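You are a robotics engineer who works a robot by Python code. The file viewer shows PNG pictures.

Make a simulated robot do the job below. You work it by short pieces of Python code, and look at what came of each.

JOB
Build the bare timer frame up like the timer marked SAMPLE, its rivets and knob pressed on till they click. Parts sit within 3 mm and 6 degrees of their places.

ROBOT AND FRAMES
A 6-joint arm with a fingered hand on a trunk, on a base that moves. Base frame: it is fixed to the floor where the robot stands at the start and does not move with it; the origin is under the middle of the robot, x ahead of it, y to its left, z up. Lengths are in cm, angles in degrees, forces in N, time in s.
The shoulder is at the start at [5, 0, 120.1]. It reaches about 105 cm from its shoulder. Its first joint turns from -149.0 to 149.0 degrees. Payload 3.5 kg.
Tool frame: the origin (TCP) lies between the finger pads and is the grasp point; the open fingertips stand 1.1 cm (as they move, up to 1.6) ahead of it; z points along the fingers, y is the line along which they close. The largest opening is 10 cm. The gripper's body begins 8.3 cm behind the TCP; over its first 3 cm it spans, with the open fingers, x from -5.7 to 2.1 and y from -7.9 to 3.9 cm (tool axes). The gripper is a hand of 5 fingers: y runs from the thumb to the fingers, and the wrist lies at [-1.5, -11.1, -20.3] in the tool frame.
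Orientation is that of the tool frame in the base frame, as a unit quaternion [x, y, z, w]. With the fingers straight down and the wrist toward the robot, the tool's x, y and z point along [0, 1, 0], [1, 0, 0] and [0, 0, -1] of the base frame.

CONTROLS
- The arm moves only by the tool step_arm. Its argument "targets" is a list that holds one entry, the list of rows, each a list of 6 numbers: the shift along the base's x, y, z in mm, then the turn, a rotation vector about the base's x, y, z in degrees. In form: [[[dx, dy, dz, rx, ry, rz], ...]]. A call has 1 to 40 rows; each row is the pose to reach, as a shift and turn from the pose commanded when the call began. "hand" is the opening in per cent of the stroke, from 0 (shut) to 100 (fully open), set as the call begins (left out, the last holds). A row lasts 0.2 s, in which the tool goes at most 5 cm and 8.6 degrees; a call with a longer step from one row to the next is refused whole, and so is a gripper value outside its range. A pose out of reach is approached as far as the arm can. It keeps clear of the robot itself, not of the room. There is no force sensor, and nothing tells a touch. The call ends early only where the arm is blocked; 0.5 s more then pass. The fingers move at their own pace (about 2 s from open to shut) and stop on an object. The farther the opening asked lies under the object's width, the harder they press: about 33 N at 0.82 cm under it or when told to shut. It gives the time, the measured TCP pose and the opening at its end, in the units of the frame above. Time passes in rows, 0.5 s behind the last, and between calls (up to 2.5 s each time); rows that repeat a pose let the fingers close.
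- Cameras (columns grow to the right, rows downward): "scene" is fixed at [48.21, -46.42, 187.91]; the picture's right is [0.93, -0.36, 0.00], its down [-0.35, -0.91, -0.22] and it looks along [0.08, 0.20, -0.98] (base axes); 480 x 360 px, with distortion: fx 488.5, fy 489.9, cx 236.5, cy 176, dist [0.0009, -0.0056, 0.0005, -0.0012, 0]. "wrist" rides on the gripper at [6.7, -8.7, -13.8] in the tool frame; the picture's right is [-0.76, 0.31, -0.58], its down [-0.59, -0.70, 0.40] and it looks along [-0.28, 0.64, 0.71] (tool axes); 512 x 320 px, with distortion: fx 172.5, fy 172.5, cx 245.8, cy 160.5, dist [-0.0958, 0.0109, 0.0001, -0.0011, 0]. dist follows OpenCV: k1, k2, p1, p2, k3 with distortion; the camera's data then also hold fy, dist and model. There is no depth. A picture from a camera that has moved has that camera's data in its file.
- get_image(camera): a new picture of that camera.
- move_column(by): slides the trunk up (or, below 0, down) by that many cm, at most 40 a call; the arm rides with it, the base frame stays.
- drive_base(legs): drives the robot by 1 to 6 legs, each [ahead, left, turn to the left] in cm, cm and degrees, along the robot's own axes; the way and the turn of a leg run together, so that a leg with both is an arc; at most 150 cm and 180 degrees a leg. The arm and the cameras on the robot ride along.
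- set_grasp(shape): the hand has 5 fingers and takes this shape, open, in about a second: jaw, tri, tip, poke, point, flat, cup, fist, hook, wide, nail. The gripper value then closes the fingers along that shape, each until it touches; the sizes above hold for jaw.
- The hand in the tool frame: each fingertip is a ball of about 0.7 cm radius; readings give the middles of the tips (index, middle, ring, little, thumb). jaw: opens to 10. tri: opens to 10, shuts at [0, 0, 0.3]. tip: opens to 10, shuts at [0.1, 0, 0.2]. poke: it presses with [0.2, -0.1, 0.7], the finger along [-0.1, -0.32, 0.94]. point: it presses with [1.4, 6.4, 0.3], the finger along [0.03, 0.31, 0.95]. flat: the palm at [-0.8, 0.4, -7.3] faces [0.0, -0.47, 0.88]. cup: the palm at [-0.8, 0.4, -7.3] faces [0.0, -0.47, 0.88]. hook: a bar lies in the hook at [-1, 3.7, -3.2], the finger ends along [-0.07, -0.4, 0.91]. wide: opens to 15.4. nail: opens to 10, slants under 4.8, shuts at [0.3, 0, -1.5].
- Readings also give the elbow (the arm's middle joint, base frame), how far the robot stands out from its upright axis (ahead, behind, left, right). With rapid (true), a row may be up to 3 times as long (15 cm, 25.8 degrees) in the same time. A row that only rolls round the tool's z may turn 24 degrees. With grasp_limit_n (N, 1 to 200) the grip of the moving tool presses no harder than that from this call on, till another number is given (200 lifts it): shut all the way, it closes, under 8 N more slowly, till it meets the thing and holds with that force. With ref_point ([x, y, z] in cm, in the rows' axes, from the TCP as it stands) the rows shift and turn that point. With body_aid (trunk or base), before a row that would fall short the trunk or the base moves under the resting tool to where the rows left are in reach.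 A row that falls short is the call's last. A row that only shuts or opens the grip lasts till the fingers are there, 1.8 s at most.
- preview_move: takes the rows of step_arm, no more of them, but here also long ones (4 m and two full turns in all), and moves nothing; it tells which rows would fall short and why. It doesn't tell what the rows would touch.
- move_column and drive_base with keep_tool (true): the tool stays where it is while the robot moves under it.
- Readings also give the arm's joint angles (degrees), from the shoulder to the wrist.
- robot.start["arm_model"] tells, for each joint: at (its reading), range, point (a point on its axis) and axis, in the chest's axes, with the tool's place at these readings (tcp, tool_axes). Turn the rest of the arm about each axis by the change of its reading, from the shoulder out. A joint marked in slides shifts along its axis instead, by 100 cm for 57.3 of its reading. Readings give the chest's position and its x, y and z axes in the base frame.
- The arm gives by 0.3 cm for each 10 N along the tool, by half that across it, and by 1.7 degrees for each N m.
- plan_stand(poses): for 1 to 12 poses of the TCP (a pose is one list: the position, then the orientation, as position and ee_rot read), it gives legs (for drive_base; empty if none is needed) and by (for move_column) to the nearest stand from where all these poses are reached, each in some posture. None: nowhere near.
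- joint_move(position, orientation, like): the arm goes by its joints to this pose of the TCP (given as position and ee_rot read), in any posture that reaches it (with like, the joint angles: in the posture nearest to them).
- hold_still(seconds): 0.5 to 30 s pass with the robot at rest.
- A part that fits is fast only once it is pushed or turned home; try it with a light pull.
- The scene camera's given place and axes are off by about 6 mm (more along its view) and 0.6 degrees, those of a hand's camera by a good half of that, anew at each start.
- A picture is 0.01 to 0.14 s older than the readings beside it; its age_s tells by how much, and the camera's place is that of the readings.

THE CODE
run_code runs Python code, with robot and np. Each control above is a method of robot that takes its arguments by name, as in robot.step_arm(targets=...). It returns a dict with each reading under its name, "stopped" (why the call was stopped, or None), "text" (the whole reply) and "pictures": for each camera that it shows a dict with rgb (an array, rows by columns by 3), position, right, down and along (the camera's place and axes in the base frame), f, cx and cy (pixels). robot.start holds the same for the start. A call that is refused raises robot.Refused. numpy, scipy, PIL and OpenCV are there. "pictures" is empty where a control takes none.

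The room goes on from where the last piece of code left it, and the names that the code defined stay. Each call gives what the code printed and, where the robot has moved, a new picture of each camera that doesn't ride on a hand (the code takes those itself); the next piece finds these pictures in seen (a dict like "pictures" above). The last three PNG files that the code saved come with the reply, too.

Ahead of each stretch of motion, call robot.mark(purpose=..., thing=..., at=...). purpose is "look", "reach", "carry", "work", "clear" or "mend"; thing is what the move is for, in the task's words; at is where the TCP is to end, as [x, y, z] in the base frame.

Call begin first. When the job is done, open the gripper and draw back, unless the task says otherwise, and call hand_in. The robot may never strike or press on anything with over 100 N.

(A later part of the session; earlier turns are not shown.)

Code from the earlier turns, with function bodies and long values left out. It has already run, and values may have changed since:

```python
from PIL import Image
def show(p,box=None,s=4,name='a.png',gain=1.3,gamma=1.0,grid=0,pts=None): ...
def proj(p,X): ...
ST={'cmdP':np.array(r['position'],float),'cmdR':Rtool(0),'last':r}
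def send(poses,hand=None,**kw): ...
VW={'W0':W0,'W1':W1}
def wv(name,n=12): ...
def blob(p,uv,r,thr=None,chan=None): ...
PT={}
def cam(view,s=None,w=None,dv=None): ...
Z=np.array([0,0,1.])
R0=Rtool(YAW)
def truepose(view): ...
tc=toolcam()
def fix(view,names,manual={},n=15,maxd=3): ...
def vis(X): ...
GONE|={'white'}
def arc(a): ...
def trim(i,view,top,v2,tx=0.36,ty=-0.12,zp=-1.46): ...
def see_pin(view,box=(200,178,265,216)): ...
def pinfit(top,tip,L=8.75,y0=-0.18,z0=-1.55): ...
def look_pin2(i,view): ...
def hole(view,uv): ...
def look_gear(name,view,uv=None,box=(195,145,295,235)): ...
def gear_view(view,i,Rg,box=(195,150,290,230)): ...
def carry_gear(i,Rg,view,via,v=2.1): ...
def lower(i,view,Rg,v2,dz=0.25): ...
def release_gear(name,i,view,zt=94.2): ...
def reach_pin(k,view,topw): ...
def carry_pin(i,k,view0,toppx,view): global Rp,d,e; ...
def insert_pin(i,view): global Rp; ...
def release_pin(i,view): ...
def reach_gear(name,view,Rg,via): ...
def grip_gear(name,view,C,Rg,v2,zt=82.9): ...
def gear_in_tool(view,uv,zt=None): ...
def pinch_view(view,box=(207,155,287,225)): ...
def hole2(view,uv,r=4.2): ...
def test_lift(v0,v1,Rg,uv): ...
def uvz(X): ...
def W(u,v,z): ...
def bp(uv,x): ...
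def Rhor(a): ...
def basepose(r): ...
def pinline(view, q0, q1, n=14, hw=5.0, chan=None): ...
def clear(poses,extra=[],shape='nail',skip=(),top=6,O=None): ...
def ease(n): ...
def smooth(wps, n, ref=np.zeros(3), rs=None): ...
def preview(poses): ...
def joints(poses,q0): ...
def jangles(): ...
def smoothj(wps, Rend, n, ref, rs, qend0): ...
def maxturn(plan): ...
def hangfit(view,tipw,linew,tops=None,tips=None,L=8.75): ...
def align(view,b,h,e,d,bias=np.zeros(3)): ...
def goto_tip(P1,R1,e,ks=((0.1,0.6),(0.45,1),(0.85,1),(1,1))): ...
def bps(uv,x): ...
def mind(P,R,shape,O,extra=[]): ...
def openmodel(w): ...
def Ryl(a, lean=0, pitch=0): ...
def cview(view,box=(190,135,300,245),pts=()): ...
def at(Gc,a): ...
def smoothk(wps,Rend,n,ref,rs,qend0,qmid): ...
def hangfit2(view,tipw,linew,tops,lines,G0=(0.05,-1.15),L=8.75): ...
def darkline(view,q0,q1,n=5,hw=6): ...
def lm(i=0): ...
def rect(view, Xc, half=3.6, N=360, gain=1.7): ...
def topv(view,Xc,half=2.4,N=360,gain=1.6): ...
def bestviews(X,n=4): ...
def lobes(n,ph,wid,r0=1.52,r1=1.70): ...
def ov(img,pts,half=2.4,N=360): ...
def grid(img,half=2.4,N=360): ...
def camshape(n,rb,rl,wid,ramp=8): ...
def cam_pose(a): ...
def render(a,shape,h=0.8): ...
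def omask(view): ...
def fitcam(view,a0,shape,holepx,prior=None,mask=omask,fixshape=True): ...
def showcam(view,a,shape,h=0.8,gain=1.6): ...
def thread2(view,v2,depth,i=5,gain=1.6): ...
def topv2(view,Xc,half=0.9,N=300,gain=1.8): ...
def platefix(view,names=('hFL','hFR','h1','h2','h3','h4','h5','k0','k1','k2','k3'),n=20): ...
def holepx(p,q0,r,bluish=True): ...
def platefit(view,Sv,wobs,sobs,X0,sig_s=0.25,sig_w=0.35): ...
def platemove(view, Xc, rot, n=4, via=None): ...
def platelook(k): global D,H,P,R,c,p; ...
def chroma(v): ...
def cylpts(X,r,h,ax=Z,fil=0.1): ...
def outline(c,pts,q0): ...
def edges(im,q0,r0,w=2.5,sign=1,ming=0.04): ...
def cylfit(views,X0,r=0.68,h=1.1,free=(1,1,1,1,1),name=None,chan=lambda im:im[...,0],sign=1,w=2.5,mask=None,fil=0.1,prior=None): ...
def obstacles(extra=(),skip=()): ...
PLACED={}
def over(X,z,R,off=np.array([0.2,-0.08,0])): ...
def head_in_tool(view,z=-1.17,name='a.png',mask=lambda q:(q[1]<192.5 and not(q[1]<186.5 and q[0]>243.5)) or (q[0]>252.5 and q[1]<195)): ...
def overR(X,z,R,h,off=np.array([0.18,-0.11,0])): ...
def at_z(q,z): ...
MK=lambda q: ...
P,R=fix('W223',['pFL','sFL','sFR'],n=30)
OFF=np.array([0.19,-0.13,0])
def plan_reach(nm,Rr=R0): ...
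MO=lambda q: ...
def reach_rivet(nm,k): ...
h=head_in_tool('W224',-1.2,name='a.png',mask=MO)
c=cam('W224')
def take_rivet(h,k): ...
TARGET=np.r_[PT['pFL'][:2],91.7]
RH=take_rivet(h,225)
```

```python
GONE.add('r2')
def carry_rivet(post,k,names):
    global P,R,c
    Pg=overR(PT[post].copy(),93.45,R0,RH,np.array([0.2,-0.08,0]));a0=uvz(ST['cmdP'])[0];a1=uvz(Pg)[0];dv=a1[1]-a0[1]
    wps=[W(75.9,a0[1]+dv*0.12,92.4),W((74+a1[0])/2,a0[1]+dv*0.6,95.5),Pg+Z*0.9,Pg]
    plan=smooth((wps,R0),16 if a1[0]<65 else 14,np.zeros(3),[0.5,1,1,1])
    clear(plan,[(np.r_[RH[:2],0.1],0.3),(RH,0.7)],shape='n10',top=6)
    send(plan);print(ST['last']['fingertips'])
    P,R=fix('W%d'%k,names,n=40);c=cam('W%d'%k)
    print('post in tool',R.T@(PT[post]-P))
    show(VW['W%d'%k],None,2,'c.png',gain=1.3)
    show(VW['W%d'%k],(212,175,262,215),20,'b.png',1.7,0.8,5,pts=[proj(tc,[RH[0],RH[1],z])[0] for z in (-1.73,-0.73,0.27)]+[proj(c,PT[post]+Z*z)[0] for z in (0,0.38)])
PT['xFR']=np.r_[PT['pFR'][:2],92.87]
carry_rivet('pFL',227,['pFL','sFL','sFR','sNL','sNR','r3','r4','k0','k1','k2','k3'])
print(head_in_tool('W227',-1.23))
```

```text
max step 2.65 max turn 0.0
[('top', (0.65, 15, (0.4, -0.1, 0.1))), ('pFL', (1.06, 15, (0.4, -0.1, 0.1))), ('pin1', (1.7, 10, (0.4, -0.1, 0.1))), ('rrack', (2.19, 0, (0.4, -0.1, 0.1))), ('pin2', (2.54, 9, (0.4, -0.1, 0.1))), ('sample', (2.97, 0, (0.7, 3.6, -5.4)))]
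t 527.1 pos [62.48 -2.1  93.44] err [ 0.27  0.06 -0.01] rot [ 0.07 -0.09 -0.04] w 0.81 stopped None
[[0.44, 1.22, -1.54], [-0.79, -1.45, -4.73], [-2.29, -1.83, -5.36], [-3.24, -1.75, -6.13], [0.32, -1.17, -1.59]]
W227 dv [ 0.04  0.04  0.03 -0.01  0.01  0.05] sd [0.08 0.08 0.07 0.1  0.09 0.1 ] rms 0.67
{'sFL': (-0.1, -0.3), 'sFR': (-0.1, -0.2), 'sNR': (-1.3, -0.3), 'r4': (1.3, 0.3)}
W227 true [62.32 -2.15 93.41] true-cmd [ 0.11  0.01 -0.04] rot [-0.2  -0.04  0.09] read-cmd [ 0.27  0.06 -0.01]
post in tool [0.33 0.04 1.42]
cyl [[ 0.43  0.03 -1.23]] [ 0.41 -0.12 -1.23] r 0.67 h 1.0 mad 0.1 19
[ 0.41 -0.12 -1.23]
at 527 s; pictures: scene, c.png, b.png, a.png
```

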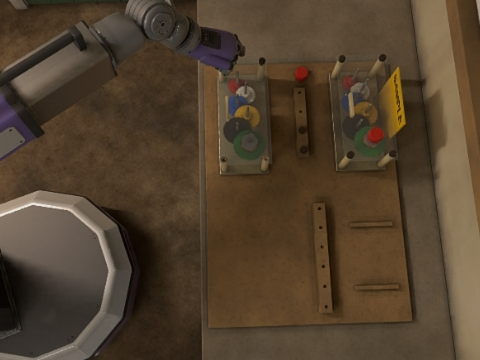

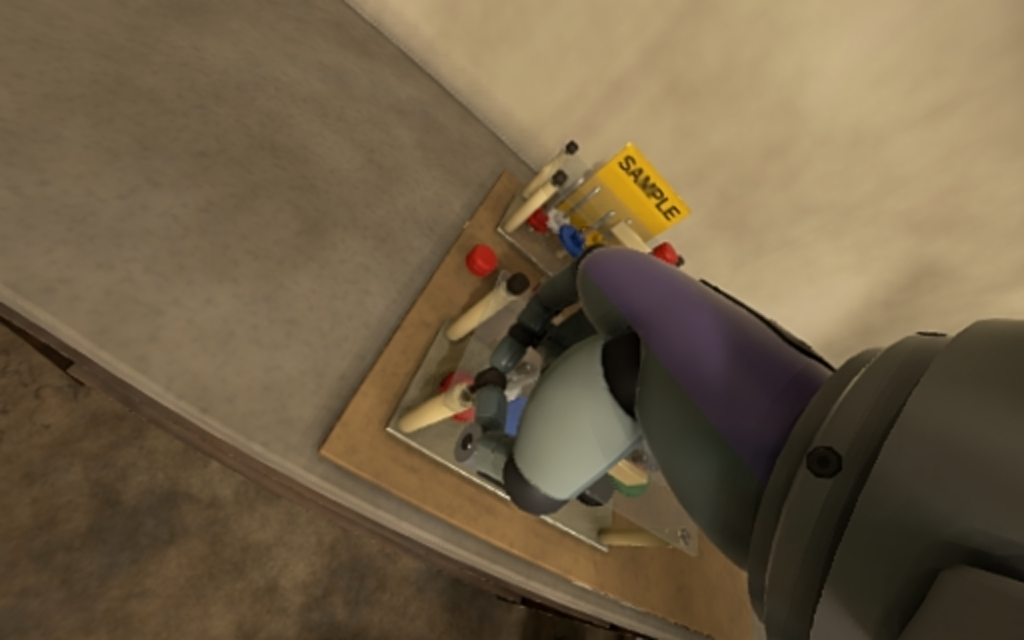

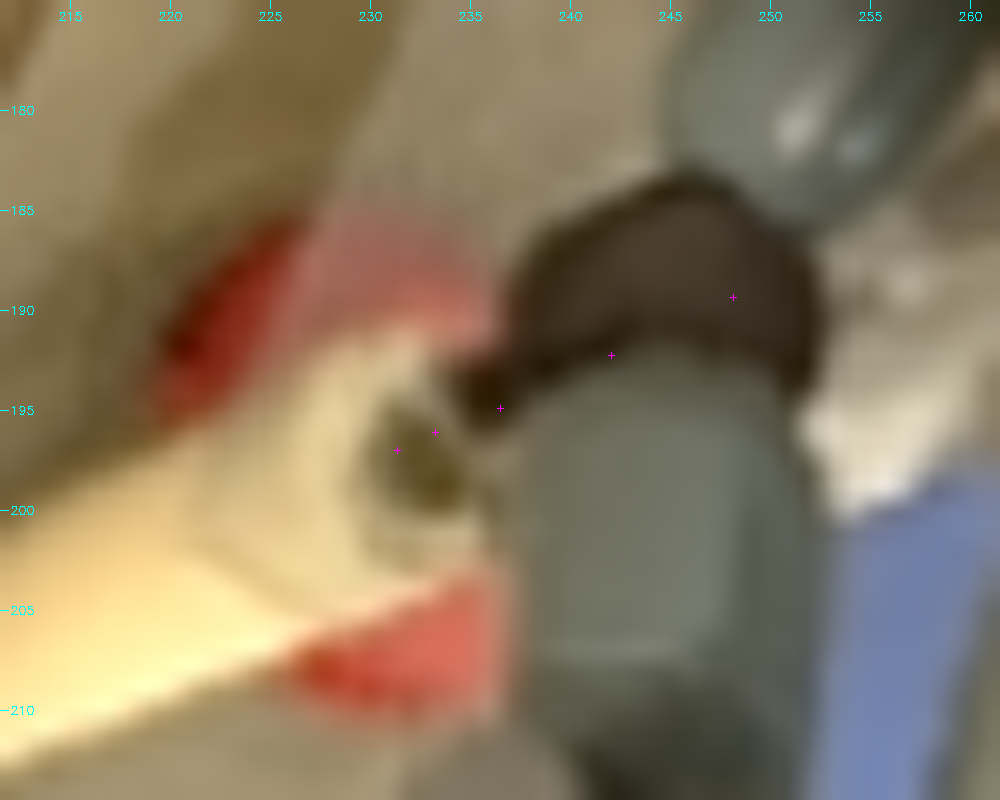

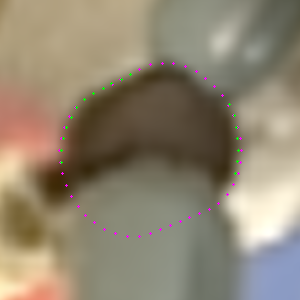

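```python
def insert_rivet(post,k,q,tip,names):
    global P,R,c
    P,R=truepose('W%d'%k);z=(R.T@(PT[post]-P))[2];ht=at_z(np.array(q),z)+np.array([0.06,-0.03,0]);print('hole',ht,'tip',tip)
    dxy=R@np.r_[ht[:2]-tip[:2],0]*[1,1,0];print(dxy);P0=ST['cmdP']+dxy
    send([(np.r_[P0[:2],z],R0) for z in (93.35,93.0,92.7,92.45,92.2,91.95,91.75)]);print(ST['last']['fingertips'])
    P,R=fix('W%d'%(k+1),names,n=30);c=cam('W%d'%(k+1));print('post in tool',R.T@(PT[post]-P))
    Image.fromarray(np.hstack([show(VW['W%d'%v],(218,172,268,212),12,'b.png',1.8,0.8,5) for v in(k,k+1)])).save('b.png')
    return head_in_tool('W%d'%(k+1),-1.23)
print(blob(VW['W227'],np.array([232.4,197.7]),3.4))
insert_rivet('pFL',227,(232.5,197.6),np.array([0.37,-0.09]),['sFL','sFR','k0','k1','k2','k3'])
```

```text
[233.69 196.8 ]
hole [0.25 0.02 1.42] tip [ 0.37 -0.09]
[ 0.07 -0.15  0.  ]
t 528.7 pos [62.56 -2.37 91.78] err [ 0.28 -0.06  0.03] rot [-0.09 -0.07  0.12] w 0.86 stopped None
[[0.44, 1.22, -1.54], [-0.79, -1.45, -4.73], [-2.29, -1.83, -5.36], [-3.24, -1.75, -6.13], [0.32, -1.17, -1.59]]
numpy/_core/fromnumeric.py:3860: RuntimeWarning: Mean of empty slice.
  return _methods._mean(a, axis=axis, dtype=dtype,
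numpy/_core/_methods.py:144: RuntimeWarning: invalid value encountered in scalar divide
  ret = ret.dtype.type(ret / rcount)
W228 dv [ 0.01  0.    0.02 -0.   -0.01  0.  ] sd [0.09 0.08 0.07 0.1  0.09 0.09] rms 0.06
{'sFL': (0.0, -0.1), 'sFR': (0.1, -0.0)}
W228 true [62.37 -2.33 91.8 ] true-cmd [ 0.09 -0.02  0.05] rot [-0.14 -0.07  0.11] read-cmd [ 0.28 -0.06  0.03]
post in tool [ 0.48 -0.06 -0.19]
cyl [[ 0.33  0.14 -1.23]] [ 0.36  0.03 -1.23] r 0.67 h 1.0 mad 0.1 20
at 529 s; pictures: scene, b.png, a.png
```

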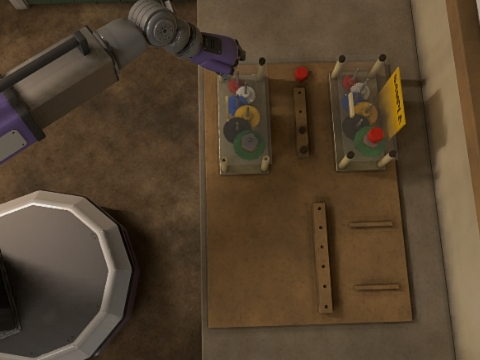

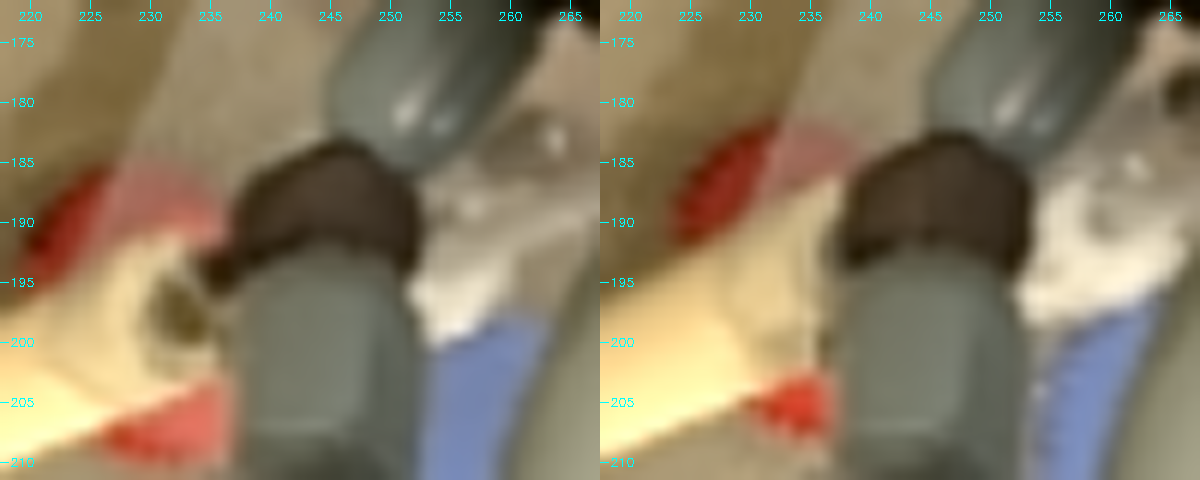

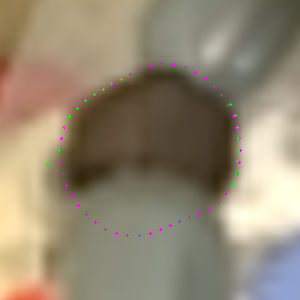

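```python
def press_rivet(post,k):
    robot.mark(purpose='work',thing='rivet',at=[float(x) for x in np.r_[ST['cmdP'][:2],91.4]])
    P0=ST['cmdP'].copy()
    send([(P0,R0)]+[(np.r_[P0[:2],z],R0) for z in (92.2,92.9,93.25)],21,grasp_limit_n=200)
    wv('W%d'%k,30);h=head_in_tool('W%d'%k,93.15-92.95,mask=lambda q:not(q[1]>196 and q[0]>234))
    if np.linalg.norm(h[:2]-[0.35,-0.05])>0.25: print('check');return
    P1=P0+R0@np.r_[h[:2]-[0.36,-0.1],0]*0.7
    send([(ST['cmdP'],R0)]+[(np.r_[P1[:2],z],R0) for z in (92.85,92.45,92.1,91.8,91.55,91.4)],0);print(ST['last']['fingertips'])
    wv('W%d'%(k+1),20)
    Image.fromarray(np.hstack([show(VW['W%d'%v],(215,168,270,218),10,'b.png',1.8,0.8,5) for v in(k,k+1)])).save('b.png')
press_rivet('pFL',229)
```

```text
t 530.6 pos [62.52 -2.47 93.06] err [ 0.24 -0.16 -0.19] rot [-0.09 -0.07  0.12] w 2.08 stopped None
cyl [[0.31 0.22 0.2 ]] [0.36 0.1  0.2 ] r 0.67 h 1.0 mad 0.12 35
t 533.4 pos [62.48 -2.39 92.18] err [ 0.07 -0.03  0.78] rot [ 0.1  -0.35  0.12] w 0.0 stopped None
[[0.45, 0.28, -1.88], [-0.81, -1.53, -4.49], [-2.35, -1.94, -5.18], [-3.2, -1.86, -6.07], [0.14, -0.59, -1.77]]
at 533 s; pictures: scene, a.png, b.png
```

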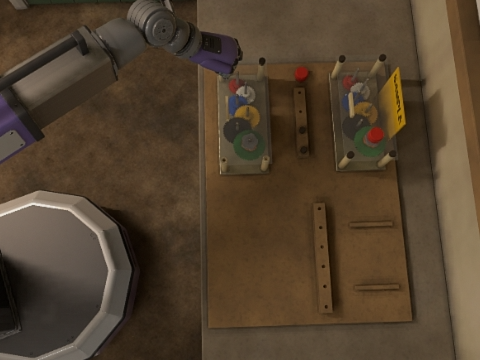

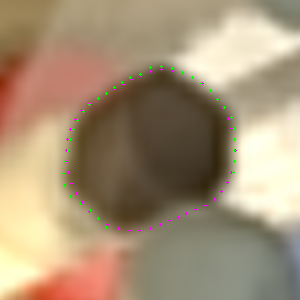

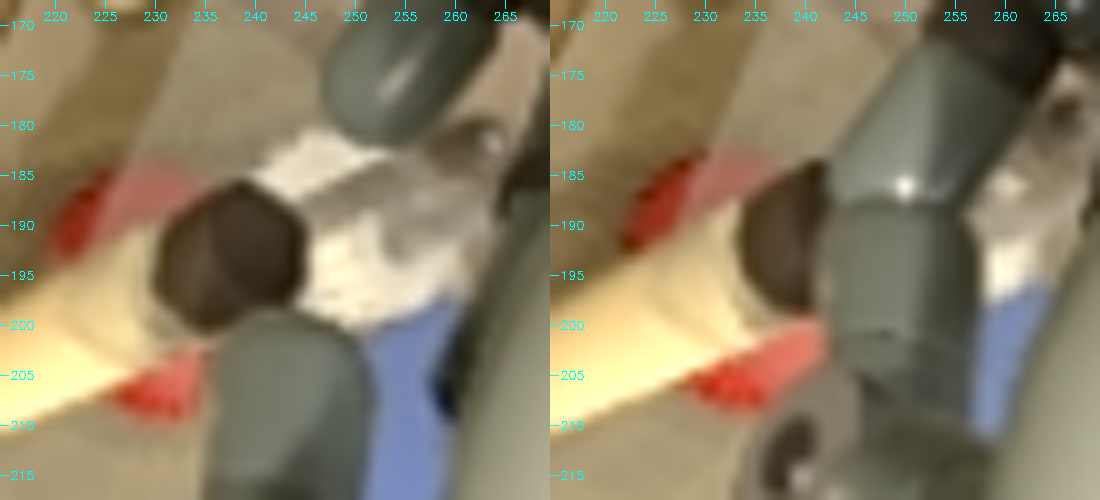

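```python
def pull_rivet(post,k,shift=np.zeros(3)):
    P0=ST['cmdP'].copy()
    send([(np.r_[P0[:2],z],R0) for z in (92.1,92.75)])
    P1=P0+shift
    send([(np.r_[P1[:2],z],R0) for z in (92.95,93.0,92.9,92.3,91.85,91.75)],21)
    wv('W%d'%k,30);h=head_in_tool('W%d'%k,-1.22,mask=MO)
    if np.linalg.norm(h[:2]-[0.33,-0.05])>0.27: print('check');return
    P1=ST['cmdP'].copy()
    send([(P1,R0)],0,grasp_limit_n=5);print(ST['last']['fingertips']);wv('W%d'%(k+1),20)
    send([(P1+Z*z,R0) for z in (0.15,0.35,0.55)]);print(ST['last']['fingertips']);wv('W%d'%(k+2),20)
    Image.fromarray(np.hstack([show(VW['W%d'%v],(222,172,267,212),9,'b.png',1.8,0.8,5) for v in(k,k+1,k+2)])).save('b.png')
pull_rivet('pFL',231,R0@np.array([0.03,0.0,0]))
```

```text
t 534.3 pos [62.65 -2.48 92.61] err [ 0.24 -0.12 -0.14] rot [ 0.    0.   -0.04] w 0.0 stopped None
t 535.5 pos [62.66 -2.36 91.69] err [ 0.24 -0.03 -0.06] rot [ 0.    0.   -0.04] w 2.02 stopped None
cyl [[ 0.57 -0.09 -1.22]] [ 0.51 -0.27 -1.22] r 0.67 h 1.0 mad 0.11 31
check
at 536 s; pictures: scene, a.png
```

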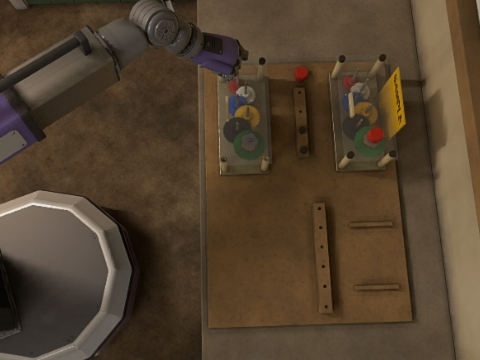

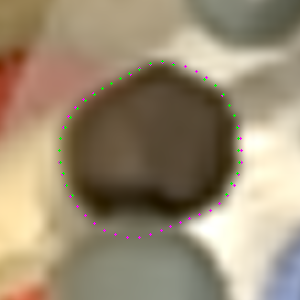

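```python
def pull2(k,h):
    d=h[:2]-np.array([0.34,-0.07]);d=np.where(abs(d)>0.07,d,0);P1=ST['cmdP']+R0@np.r_[d,0]
    send([(P1,R0)]*(1 if not d.any() else 5),0,grasp_limit_n=5);print(ST['last']['fingertips']);wv('W%d'%(k+1),20)
    send([(P1+Z*z,R0) for z in (0.15,0.35,0.55)]);print(ST['last']['fingertips']);wv('W%d'%(k+2),20)
    Image.fromarray(np.hstack([show(VW['W%d'%v],(222,172,267,212),9,'b.png',1.8,0.8,5) for v in(k,k+1,k+2)])).save('b.png')
pull2(231,np.array([0.51,-0.27]))
```

```text
t 537.0 pos [62.51 -2.16 91.7 ] err [ 0.22 -0.06 -0.05] rot [ 0.    0.   -0.04] w 0.86 stopped None
[[0.37, 1.11, -1.52], [-0.78, -1.49, -4.12], [-2.3, -1.9, -4.83], [-3.22, -1.71, -5.82], [0.3, -1.25, -1.6]]
t 538.0 pos [62.58 -2.25 92.21] err [ 0.29 -0.15 -0.09] rot [ 0.    0.   -0.04] w 0.59 stopped None
[[0.38, 0.86, -1.59], [-0.83, -1.5, -4.56], [-2.25, -1.91, -5.31], [-3.27, -1.71, -6.14], [0.25, -1.25, -1.47]]
at 538 s; pictures: scene, b.png
```

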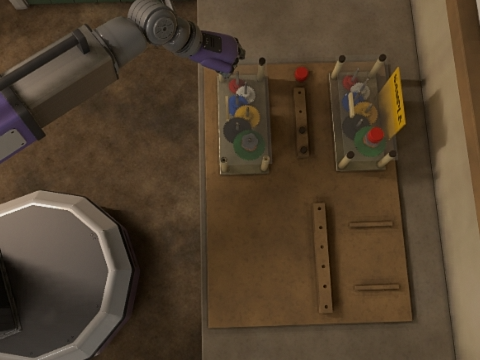

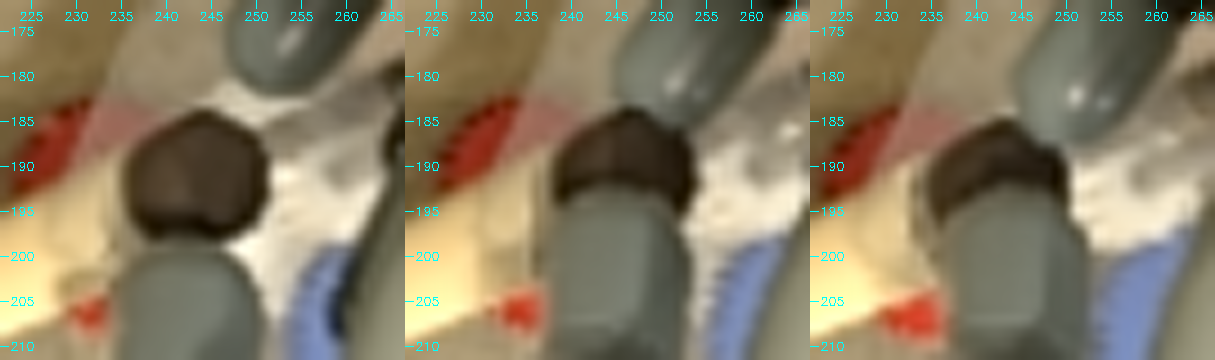

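```python
PLACED['FL']=np.r_[PT['pFL'][:2],93.4];OFF=np.array([0.21,-0.03,0])
def reach_rivet(nm,k):
    plan=plan_reach(nm);robot.mark(purpose='reach',thing='rivet',at=[float(x) for x in plan[-1][0]])
    send(plan,21,grasp_limit_n=200);print(ST['last']['fingertips'])
    wv('W%d'%k,30)
    h=head_in_tool('W%d'%k,-1.22,name='a.png',mask=MO)
    show(VW['W%d'%k],None,2,'b.png',gain=1.4);return h
h=reach_rivet('r3',234)
```

```text
max step 2.93 max turn 0.0
[('top', (1.33, 12, (-0.3, -5.0, -5.1))), ('tray', (1.72, 15, (0.2, -1.9, -1.5))), ('r4', (1.78, 15, (-2.4, -0.7, -3.8))), ('xFL', (1.84, 0, (0.2, -1.9, -1.5))), ('pin1', (2.61, 1, (0.3, 1.7, -1.4))), ('table', (2.62, 15, (0.2, -1.9, -1.5)))]
t 543.0 pos [ 74.51 -20.32  84.01] err [ 0.23 -0.13 -0.29] rot [ 0.    0.   -0.04] w 2.08 stopped None
[[0.22, 1.83, -1.42], [-0.79, -1.24, -3.31], [-2.32, -1.72, -4.1], [-3.33, -1.62, -4.9], [0.31, -1.89, -1.48]]
cyl [[ 0.35  0.08 -1.22]] [ 0.36 -0.04 -1.22] r 0.67 h 1.0 mad 0.1 30
at 543 s; pictures: scene, a.png, b.png
```

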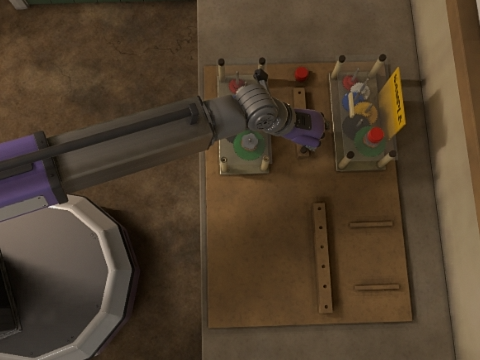

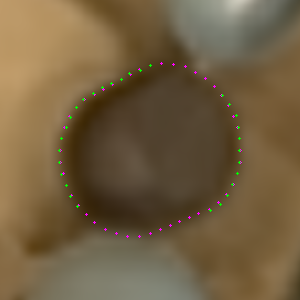

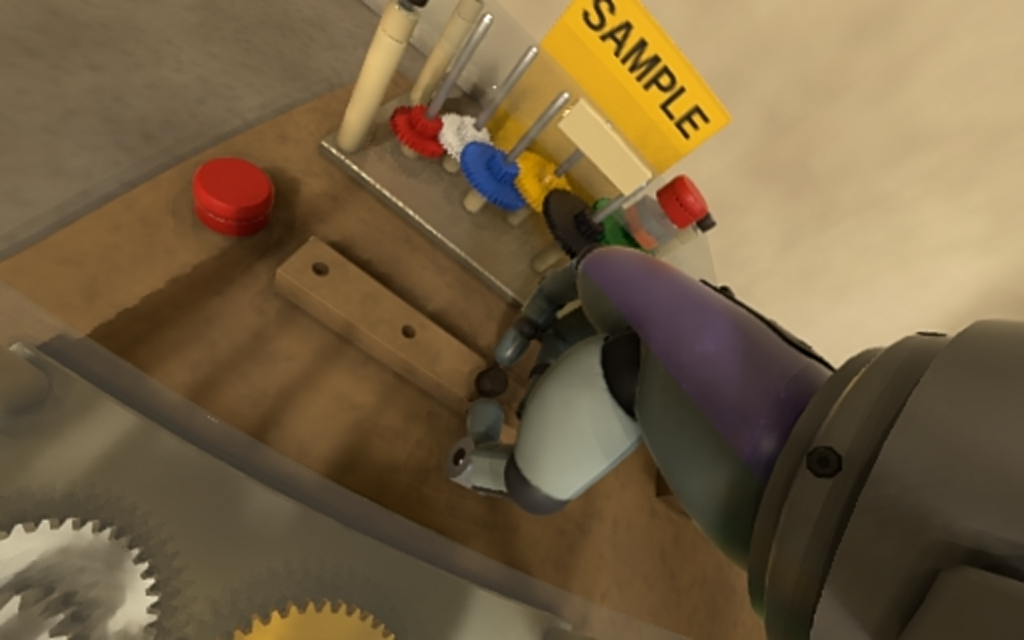

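```python
def take_rivet(h,k):
    d=h[:2]-np.array([0.32,-0.05]);d=np.where(abs(d)>0.08,d,0);Pg=ST['cmdP']+R0@np.r_[d,0];print('shift',d)
    send([(Pg,R0)]*(5 if d.any() else 1),0,grasp_limit_n=5);print(ST['last']['fingertips'])
    wv('W%d'%k,10)
    robot.mark(purpose='carry',thing='rivet',at=[float(x) for x in TARGET])
    send([(Pg+Z*z,R0) for z in (0.2,0.7,1.4,2.1,2.8)]);print(ST['last']['fingertips'])
    wv('W%d'%(k+1),30);h=head_in_tool('W%d'%(k+1),-1.23)
    Image.fromarray(np.hstack([show(VW['W%d'%v],(222,172,267,212),9,'b.png',1.9,0.8,5) for v in(k-1,k,k+1)])).save('b.png');return h
TARGET=np.r_[PT['pNL'][:2],91.7]
RH=take_rivet(h,235)
```

```text
shift [0. 0.]
t 544.4 pos [ 74.5  -20.31  84.01] err [ 0.22 -0.12 -0.29] rot [ 0.    0.   -0.04] w 0.87 stopped None
[[0.36, 1.07, -1.47], [-0.83, -1.46, -3.96], [-2.31, -1.92, -4.68], [-3.23, -1.79, -5.65], [0.5, -1.27, -1.61]]
t 545.7 pos [ 74.54 -20.31  87.01] err [ 0.26 -0.12 -0.09] rot [ 0.    0.   -0.04] w 0.75 stopped None
[[0.36, 1.07, -1.47], [-0.84, -1.53, -4.71], [-2.36, -1.94, -5.36], [-3.04, -1.73, -6.19], [0.38, -1.3, -1.46]]
cyl [[ 0.44  0.06 -1.23]] [ 0.44 -0.09 -1.23] r 0.67 h 1.0 mad 0.09 17
at 546 s; pictures: scene, a.png, b.png
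```

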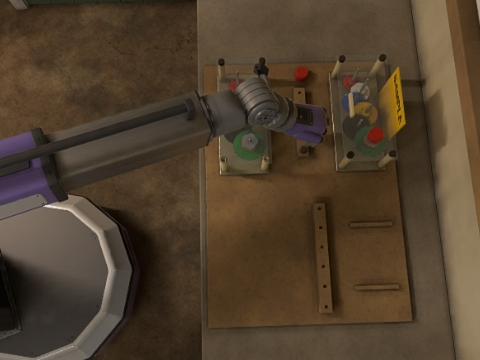

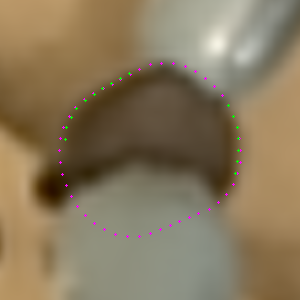

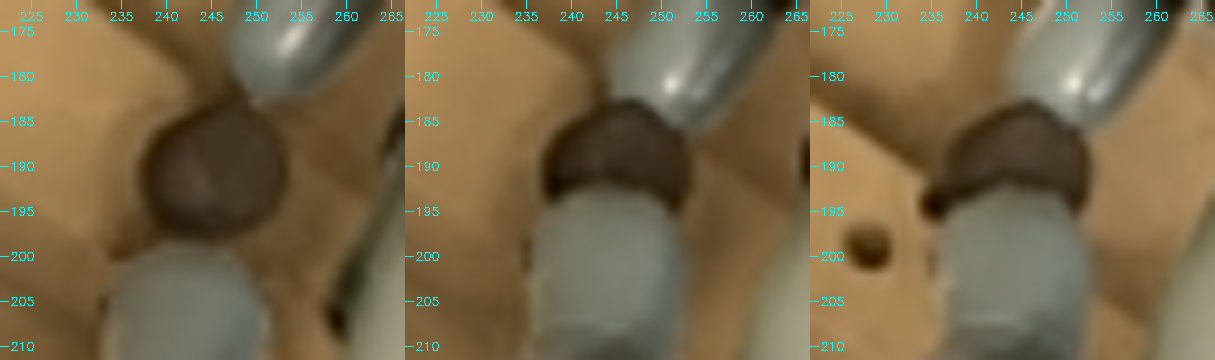

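```python
GONE.add('r3')
def carry_rivet(post,k,names,off):
    global P,R,c
    Pg=overR(PT[post].copy(),93.45,R0,RH,np.array(off));a0=uvz(ST['cmdP'])[0];a1=uvz(Pg)[0];dv=a1[1]-a0[1]
    wps=[W(75.9,a0[1]+dv*0.12,92.4),W((74+a1[0])/2,a0[1]+dv*0.6,95.5),Pg+Z*0.9,Pg]
    plan=smooth((wps,R0),16 if a1[0]<65 else 14,np.zeros(3),[0.5,1,1,1])
    clear(plan,[(np.r_[RH[:2],0.1],0.3),(RH,0.7)],shape='n10',top=6)
    send(plan);print(ST['last']['fingertips'])
    P,R=fix('W%d'%k,names,n=40);c=cam('W%d'%k)
    print('post in tool',R.T@(PT[post]-P))
    show(VW['W%d'%k],None,2,'c.png',gain=1.3)
    show(VW['W%d'%k],(212,175,262,215),20,'b.png',1.7,0.8,5,pts=[proj(tc,[RH[0],RH[1],z])[0] for z in (-1.73,-0.73,0.27)]+[proj(c,PT[post]+Z*z)[0] for z in (0,0.38)])
PT['sxFR']=np.r_[PT['pFR'][:2],92.87];PT['sxFL']=np.r_[PT['pFL'][:2],92.87]
carry_rivet('pNL',237,['pNR','sFL','sFR','sxFR','sxFL','k0','k1'],(0.17,-0.03,0))
print(head_in_tool('W237',-1.23))
```

```text
max step 2.62 max turn 0.0
[('top', (0.65, 15, (0.4, -0.1, 0.1))), ('pNL', (1.06, 15, (0.4, -0.1, 0.1))), ('pin6', (2.05, 9, (0.4, -0.1, 0.1))), ('rrack', (2.19, 0, (0.4, -0.1, 0.1))), ('sample', (2.91, 0, (0.7, 3.6, -5.4))), ('tray', (3.79, 0, (0.4, -0.1, 0.1)))]
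t 549.4 pos [ 55.56 -22.36  93.46] err [ 0.3  -0.22  0.01] rot [ 0.    0.   -0.04] w 0.74 stopped None
[[0.36, 1.07, -1.47], [-0.84, -1.53, -4.71], [-2.36, -1.94, -5.36], [-3.04, -1.73, -6.19], [0.38, -1.3, -1.46]]
W237 dv [-0.05 -0.13 -0.01 -0.07  0.21  0.01] sd [0.06 0.06 0.07 0.1  0.14 0.09] rms 0.91
{'pNR': (0.4, -0.3), 'sFL': (-0.9, 0.5), 'sFR': (-2.1, 0.8), 'k0': (0.2, 0.4)}
W237 true [ 55.47 -22.25  93.33] true-cmd [ 0.21 -0.11 -0.12] rot [-0.07  0.12  0.16] read-cmd [ 0.3  -0.22  0.01]
post in tool [ 0.5  -0.16  1.34]
cyl [[ 0.45  0.05 -1.23]] [ 0.44 -0.11 -1.23] r 0.67 h 1.0 mad 0.1 19
[ 0.44 -0.11 -1.23]
at 549 s; pictures: scene, c.png, b.png, a.png
```

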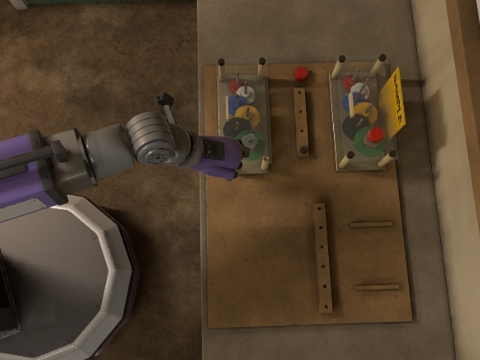

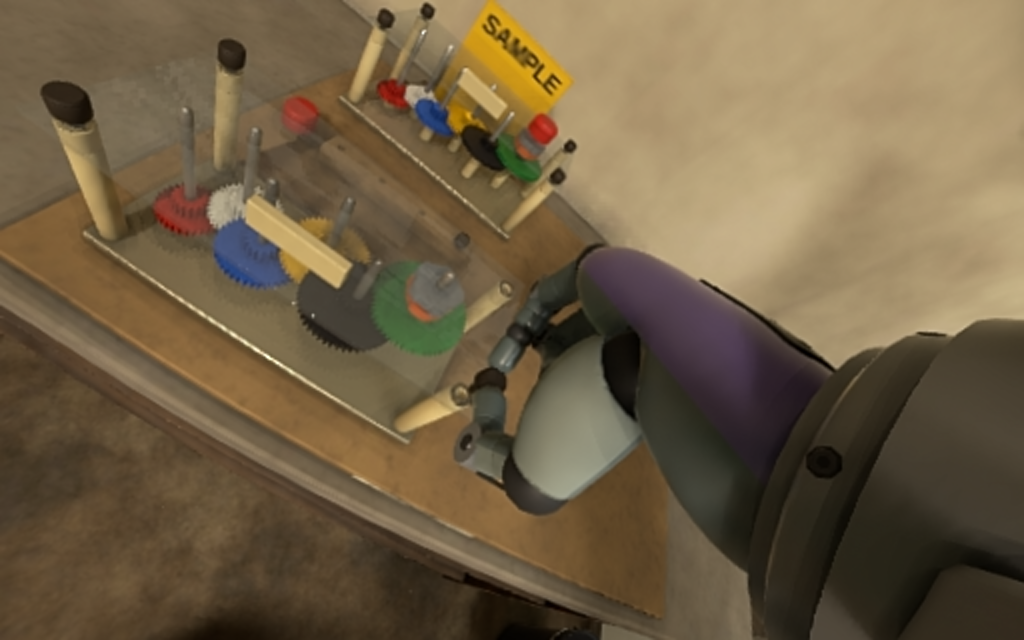

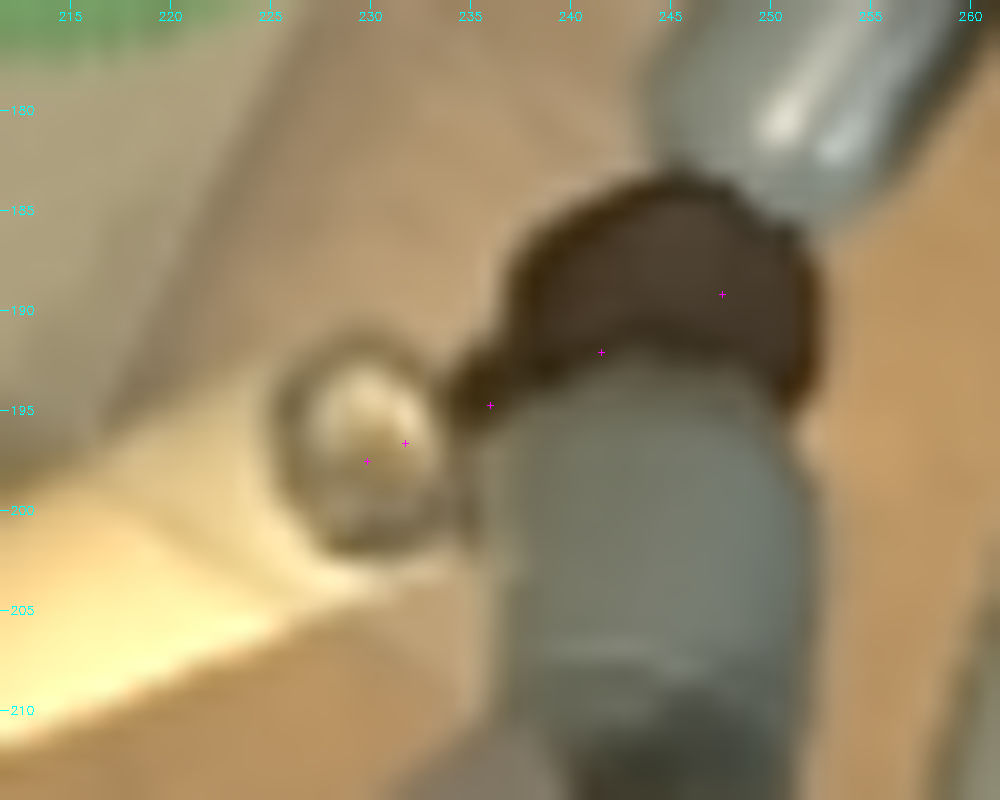

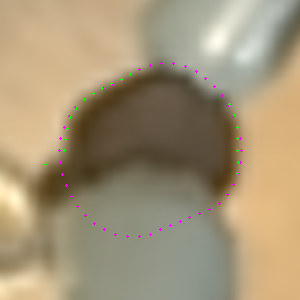

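```python
print(at_z(np.array([229.9,196.8]),1.38))
def insert_rivet(post,k,ht,tip):
    global P,R,c
    print('hole',ht,'tip',tip)
    dxy=R0@np.r_[ht[:2]-tip[:2],0]*[1,1,0];print(dxy);P0=ST['cmdP']+dxy
    send([(np.r_[P0[:2],z],R0) for z in (93.35,93.0,92.7,92.45,92.2,91.95,91.75)]);print(ST['last']['fingertips'])
    wv('W%d'%(k+1),30)
    Image.fromarray(np.hstack([show(VW['W%d'%v],(218,172,268,212),12,'b.png',1.8,0.8,5) for v in(k,k+1)])).save('b.png')
    return head_in_tool('W%d'%(k+1),-1.23)
ht=0.5*(at_z(np.array([229.9,196.8]),1.38)+np.array([0.5,-0.16,1.38]))
insert_rivet('pNL',237,ht,np.array([0.43,-0.08]))
```

```text
[ 0.52 -0.06  1.38]
hole [ 0.51 -0.11  1.38] tip [ 0.43 -0.08]
[-0.    0.08  0.  ]
t 551.0 pos [ 55.55 -22.27  91.82] err [ 0.3  -0.21  0.07] rot [-0.03 -0.16 -0.04] w 0.73 stopped None
[[0.36, 1.07, -1.47], [-0.84, -1.53, -4.71], [-2.36, -1.94, -5.36], [-3.04, -1.73, -6.19], [0.38, -1.3, -1.46]]
cyl [[ 0.46  0.06 -1.23]] [ 0.46 -0.1  -1.23] r 0.67 h 1.0 mad 0.1 18
at 551 s; pictures: scene, b.png, a.png
```

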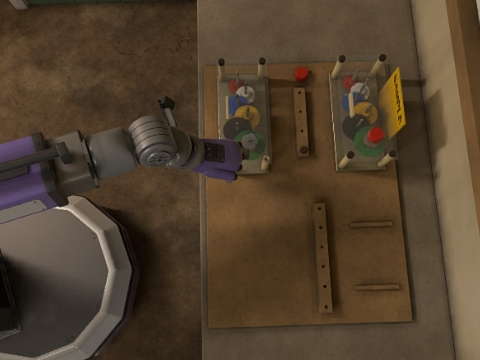

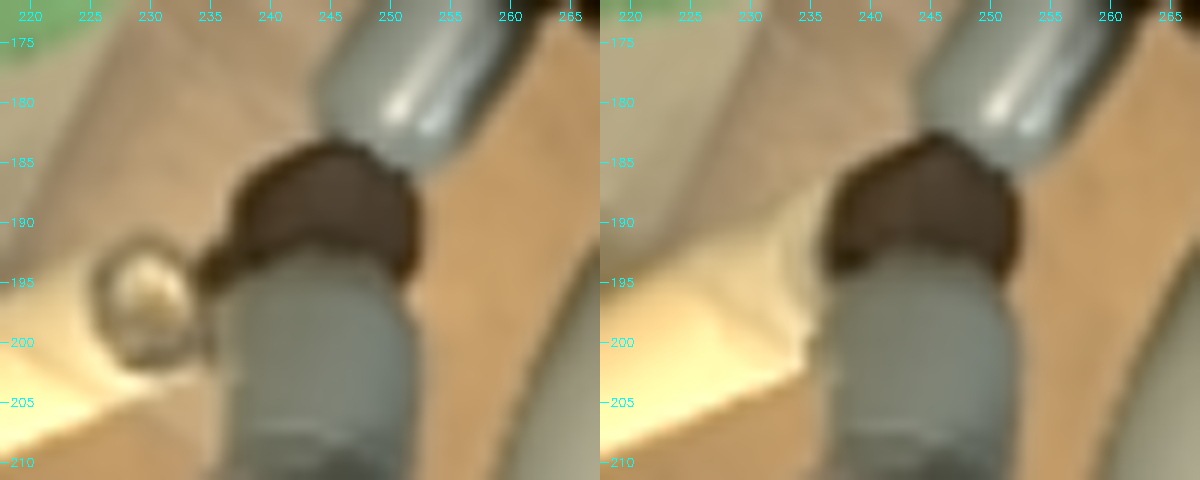

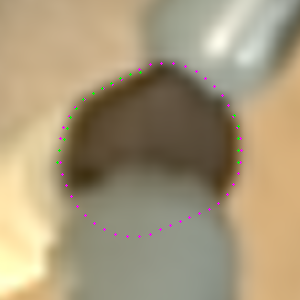

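```python
def press_rivet(post,k):
    robot.mark(purpose='work',thing='rivet',at=[float(x) for x in np.r_[ST['cmdP'][:2],91.4]])
    P0=ST['cmdP'].copy()
    send([(P0,R0)]+[(np.r_[P0[:2],z],R0) for z in (92.2,92.9,93.25)],21,grasp_limit_n=200)
    wv('W%d'%k,30);h=head_in_tool('W%d'%k,0.1,mask=lambda q:not(q[1]>196 and q[0]>234))
    if np.linalg.norm(h[:2]-[0.35,-0.05])>0.28: print('check');return False
    P1=P0+R0@np.r_[h[:2]-[0.36,-0.05],0]*0.7
    send([(ST['cmdP'],R0)]+[(np.r_[P1[:2],z],R0) for z in (92.85,92.45,92.1,91.8,91.55,91.4)],0);print(ST['last']['fingertips'])
    wv('W%d'%(k+1),20)
    Image.fromarray(np.hstack([show(VW['W%d'%v],(215,168,270,218),10,'c.png',1.8,0.8,5) for v in(k,k+1)])).save('c.png')
    return abs(ST['last']['position'][2]-92.2)<0.25
def regrip(k):
    P0=ST['cmdP'].copy()
    send([(np.r_[P0[:2],z],R0) for z in (92.1,92.75)])
    send([(np.r_[P0[:2],z],R0) for z in (92.95,93.0,92.9,92.3,91.85,91.75)],21)
    wv('W%d'%k,30);return head_in_tool('W%d'%k,-1.22,mask=MO)
if press_rivet('pNL',239):
    h=regrip(241)
    if np.linalg.norm(h[:2]-[0.33,-0.05])<0.35: pull2(241,h)
```

```text
t 553.1 pos [ 55.42 -22.4   93.1 ] err [ 0.17 -0.34 -0.15] rot [ 0.    0.   -0.04] w 2.26 stopped None
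cyl [[0.56 0.08 0.1 ]] [ 0.55 -0.11  0.1 ] r 0.67 h 1.0 mad 0.1 37
t 556.1 pos [ 55.29 -22.04  92.28] err [ 0.03 -0.12  0.88] rot [ 0.17 -0.44 -0.04] w 0.03 stopped None
[[0.56, 0.27, -1.92], [-0.7, -1.67, -4.57], [-2.3, -1.96, -5.21], [-3.15, -1.69, -6.08], [0.15, -0.59, -1.73]]
t 556.9 pos [ 55.37 -22.18  92.75] err [ 0.11 -0.26  0.  ] rot [-0.03 -0.16  0.12] w 0.03 stopped None
t 558.4 pos [ 55.52 -22.12  91.89] err [ 0.26 -0.2   0.14] rot [-0.03 -0.16  0.12] w 2.14 stopped None
cyl [[ 0.44  0.14 -1.22]] [ 0.46 -0.02 -1.22] r 0.67 h 1.0 mad 0.1 33
t 559.9 pos [ 55.43 -21.96  91.69] err [ 0.13 -0.16 -0.06] rot [-0.03 -0.16  0.12] w 0.88 stopped None
[[0.35, 1.18, -1.49], [-0.7, -1.48, -3.92], [-2.27, -1.76, -4.67], [-3.22, -1.78, -5.69], [0.18, -1.23, -1.52]]
t 561.1 pos [ 55.5  -21.97  92.27] err [ 0.2  -0.17 -0.03] rot [-0.03 -0.16  0.12] w 0.62 stopped None
[[0.39, 0.97, -1.5], [-0.75, -1.45, -4.74], [-2.31, -1.96, -5.33], [-3.21, -1.72, -6.05], [0.3, -1.25, -1.49]]
at 561 s; pictures: scene, c.png, a.png, b.png
```

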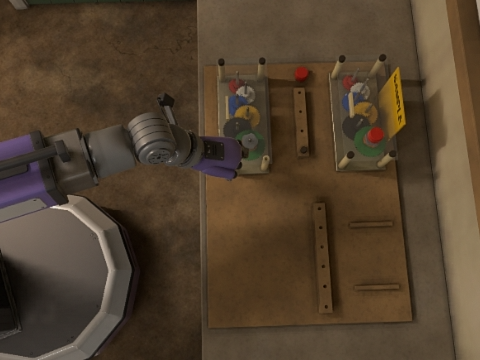

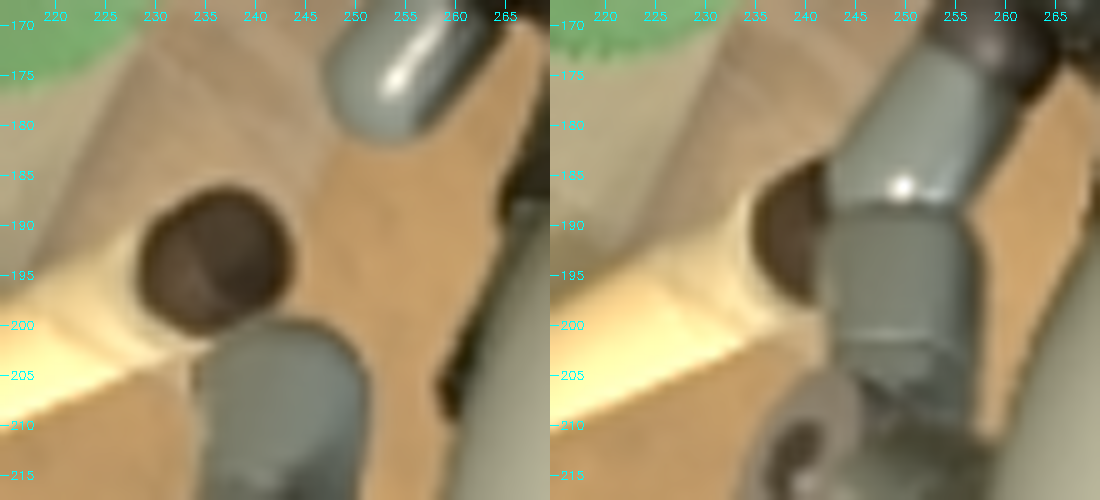

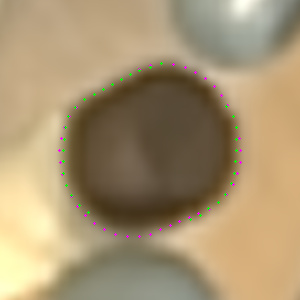

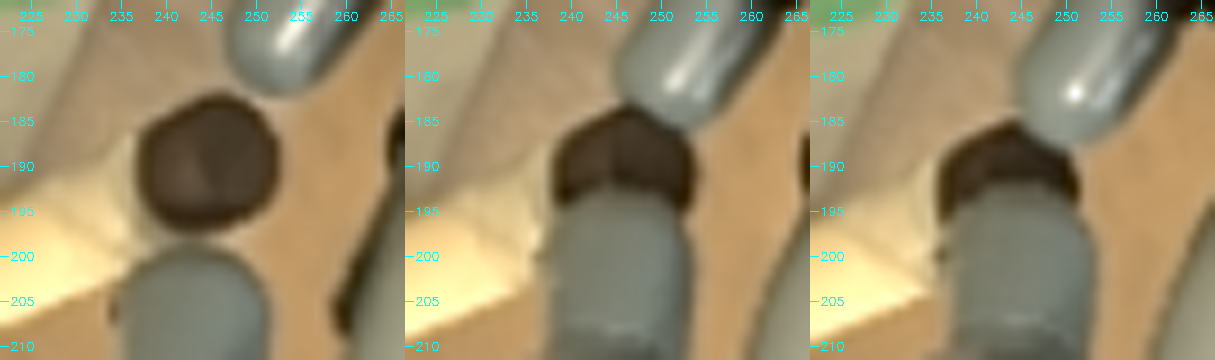

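```python
PLACED['NL']=np.r_[PT['pNL'][:2],93.4];OFF=np.array([0.22,-0.14,0])
h=reach_rivet('r4',244)
```

```text
max step 2.54 max turn 0.0
[('top', (1.28, 12, (-0.3, -5.0, -5.1))), ('tray', (1.72, 15, (0.2, -1.9, -1.5))), ('xNL', (1.83, 0, (0.2, -1.9, -1.5))), ('green', (2.28, 15, (-0.3, -5.0, -5.1))), ('table', (2.62, 15, (0.2, -1.9, -1.5))), ('pNR', (2.74, 12, (-0.3, -5.0, -5.1)))]
t 566.0 pos [ 73.03 -24.41  84.37] err [ 0.27 -0.1   0.07] rot [-0.03 -0.16  0.12] w 2.2 stopped None
[[0.27, 1.82, -1.5], [-0.86, -1.22, -3.14], [-2.34, -1.74, -4.03], [-3.32, -1.7, -4.93], [0.33, -1.87, -1.53]]
cyl [[ 0.34 -0.02 -1.22]] [ 0.32 -0.13 -1.22] r 0.67 h 1.0 mad 0.1 29
at 566 s; pictures: scene, a.png, b.png
```

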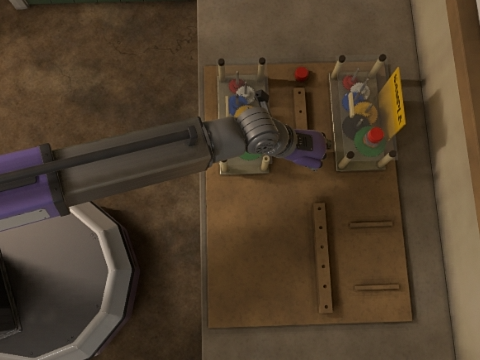

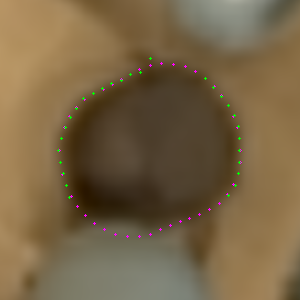

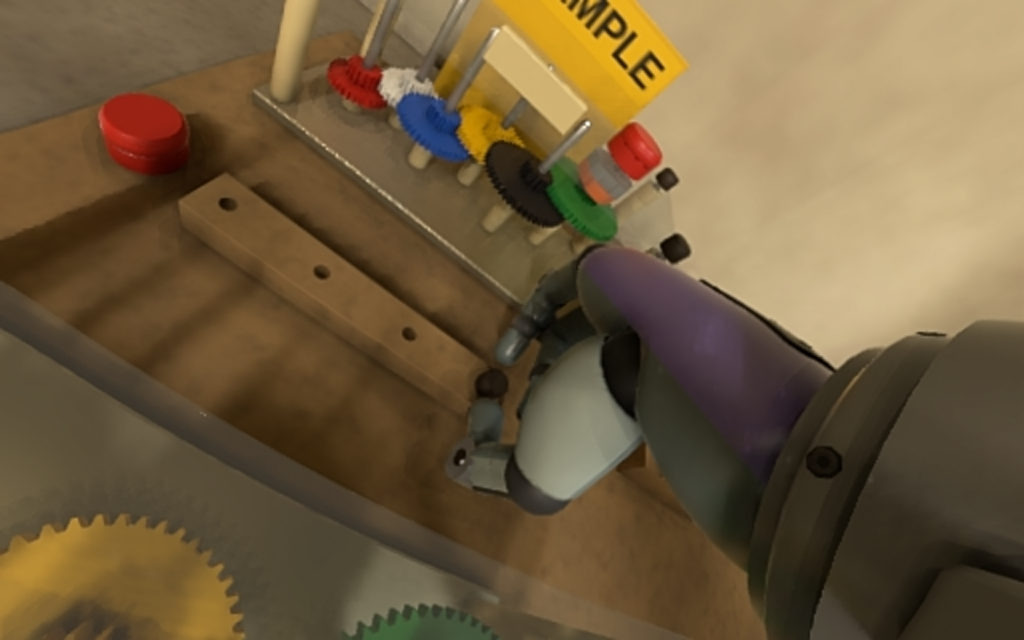

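```python
TARGET=np.r_[PT['pNR'][:2],91.7]
RH=take_rivet(np.array([0.32,-0.1,0]),245)
import shutil;shutil.copy('b.png','d.png')
if np.linalg.norm(RH[:2]-[0.35,-0.07])<0.2 and 0.6<ST['last']['grip_width']<1.0:
    GONE.add('r4')
    carry_rivet('pNR',247,['sFL','sFR','sNL','sNR','k0','k1'],(0.22,-0.07,0))
    print(head_in_tool('W247',-1.23))
```

```text
shift [0. 0.]
t 567.2 pos [ 73.01 -24.43  84.36] err [ 0.25 -0.12  0.06] rot [-0.03 -0.16  0.12] w 0.97 stopped None
[[0.44, 1.17, -1.5], [-0.9, -1.29, -3.63], [-2.37, -1.71, -4.43], [-3.23, -1.65, -5.25], [0.32, -1.47, -1.59]]
t 568.7 pos [ 73.08 -24.66  86.95] err [ 0.32 -0.35 -0.15] rot [-0.03 -0.16  0.12] w 0.81 stopped None
[[0.44, 1.17, -1.5], [-0.75, -1.53, -4.63], [-2.34, -1.94, -5.29], [-3.21, -1.7, -6.01], [0.32, -1.13, -1.62]]
cyl [[ 0.42 -0.   -1.23]] [ 0.39 -0.14 -1.23] r 0.67 h 1.0 mad 0.11 18
max step 1.84 max turn 0.0
[('top', (0.65, 13, (0.4, -0.1, 0.1))), ('pNR', (1.06, 13, (0.4, -0.1, 0.1))), ('rrack', (2.12, 0, (0.4, -0.1, 0.1))), ('sample', (2.98, 0, (0.7, 3.6, -5.4))), ('pin6', (3.47, 13, (0.2, -2.4, -1.8))), ('tray', (3.72, 0, (0.4, -0.1, 0.1)))]
t 571.8 pos [ 63.61 -25.03  93.38] err [ 0.24 -0.16 -0.07] rot [-0.03 -0.16  0.12] w 0.83 stopped None
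[[0.44, 1.17, -1.5], [-0.83, -1.36, -4.19], [-2.35, -1.78, -4.93], [-3.15, -1.7, -5.74], [0.35, -1.28, -1.65]]
W247 dv [ 0.14 -0.19 -0.01 -0.14  0.08  0.03] sd [0.06 0.06 0.06 0.12 0.11 0.09] rms 0.78
{'sFL': (0.1, 0.2), 'sFR': (-0.4, 2.1), 'sNL': (-0.6, -0.2), 'sNR': (-0.5, -0.2), 'k0': (0.9, -0.3)}
W247 true [ 63.72 -25.15  93.34] true-cmd [ 0.35 -0.27 -0.11] rot [-0.18 -0.06  0.11] read-cmd [ 0.24 -0.16 -0.07]
post in tool [ 0.55 -0.33  1.35]
cyl [[ 0.44 -0.08 -1.23]] [ 0.38 -0.22 -1.23] r 0.67 h 1.0 mad 0.2 18
[ 0.38 -0.22 -1.23]
at 572 s; pictures: scene, c.png, b.png, a.png
```

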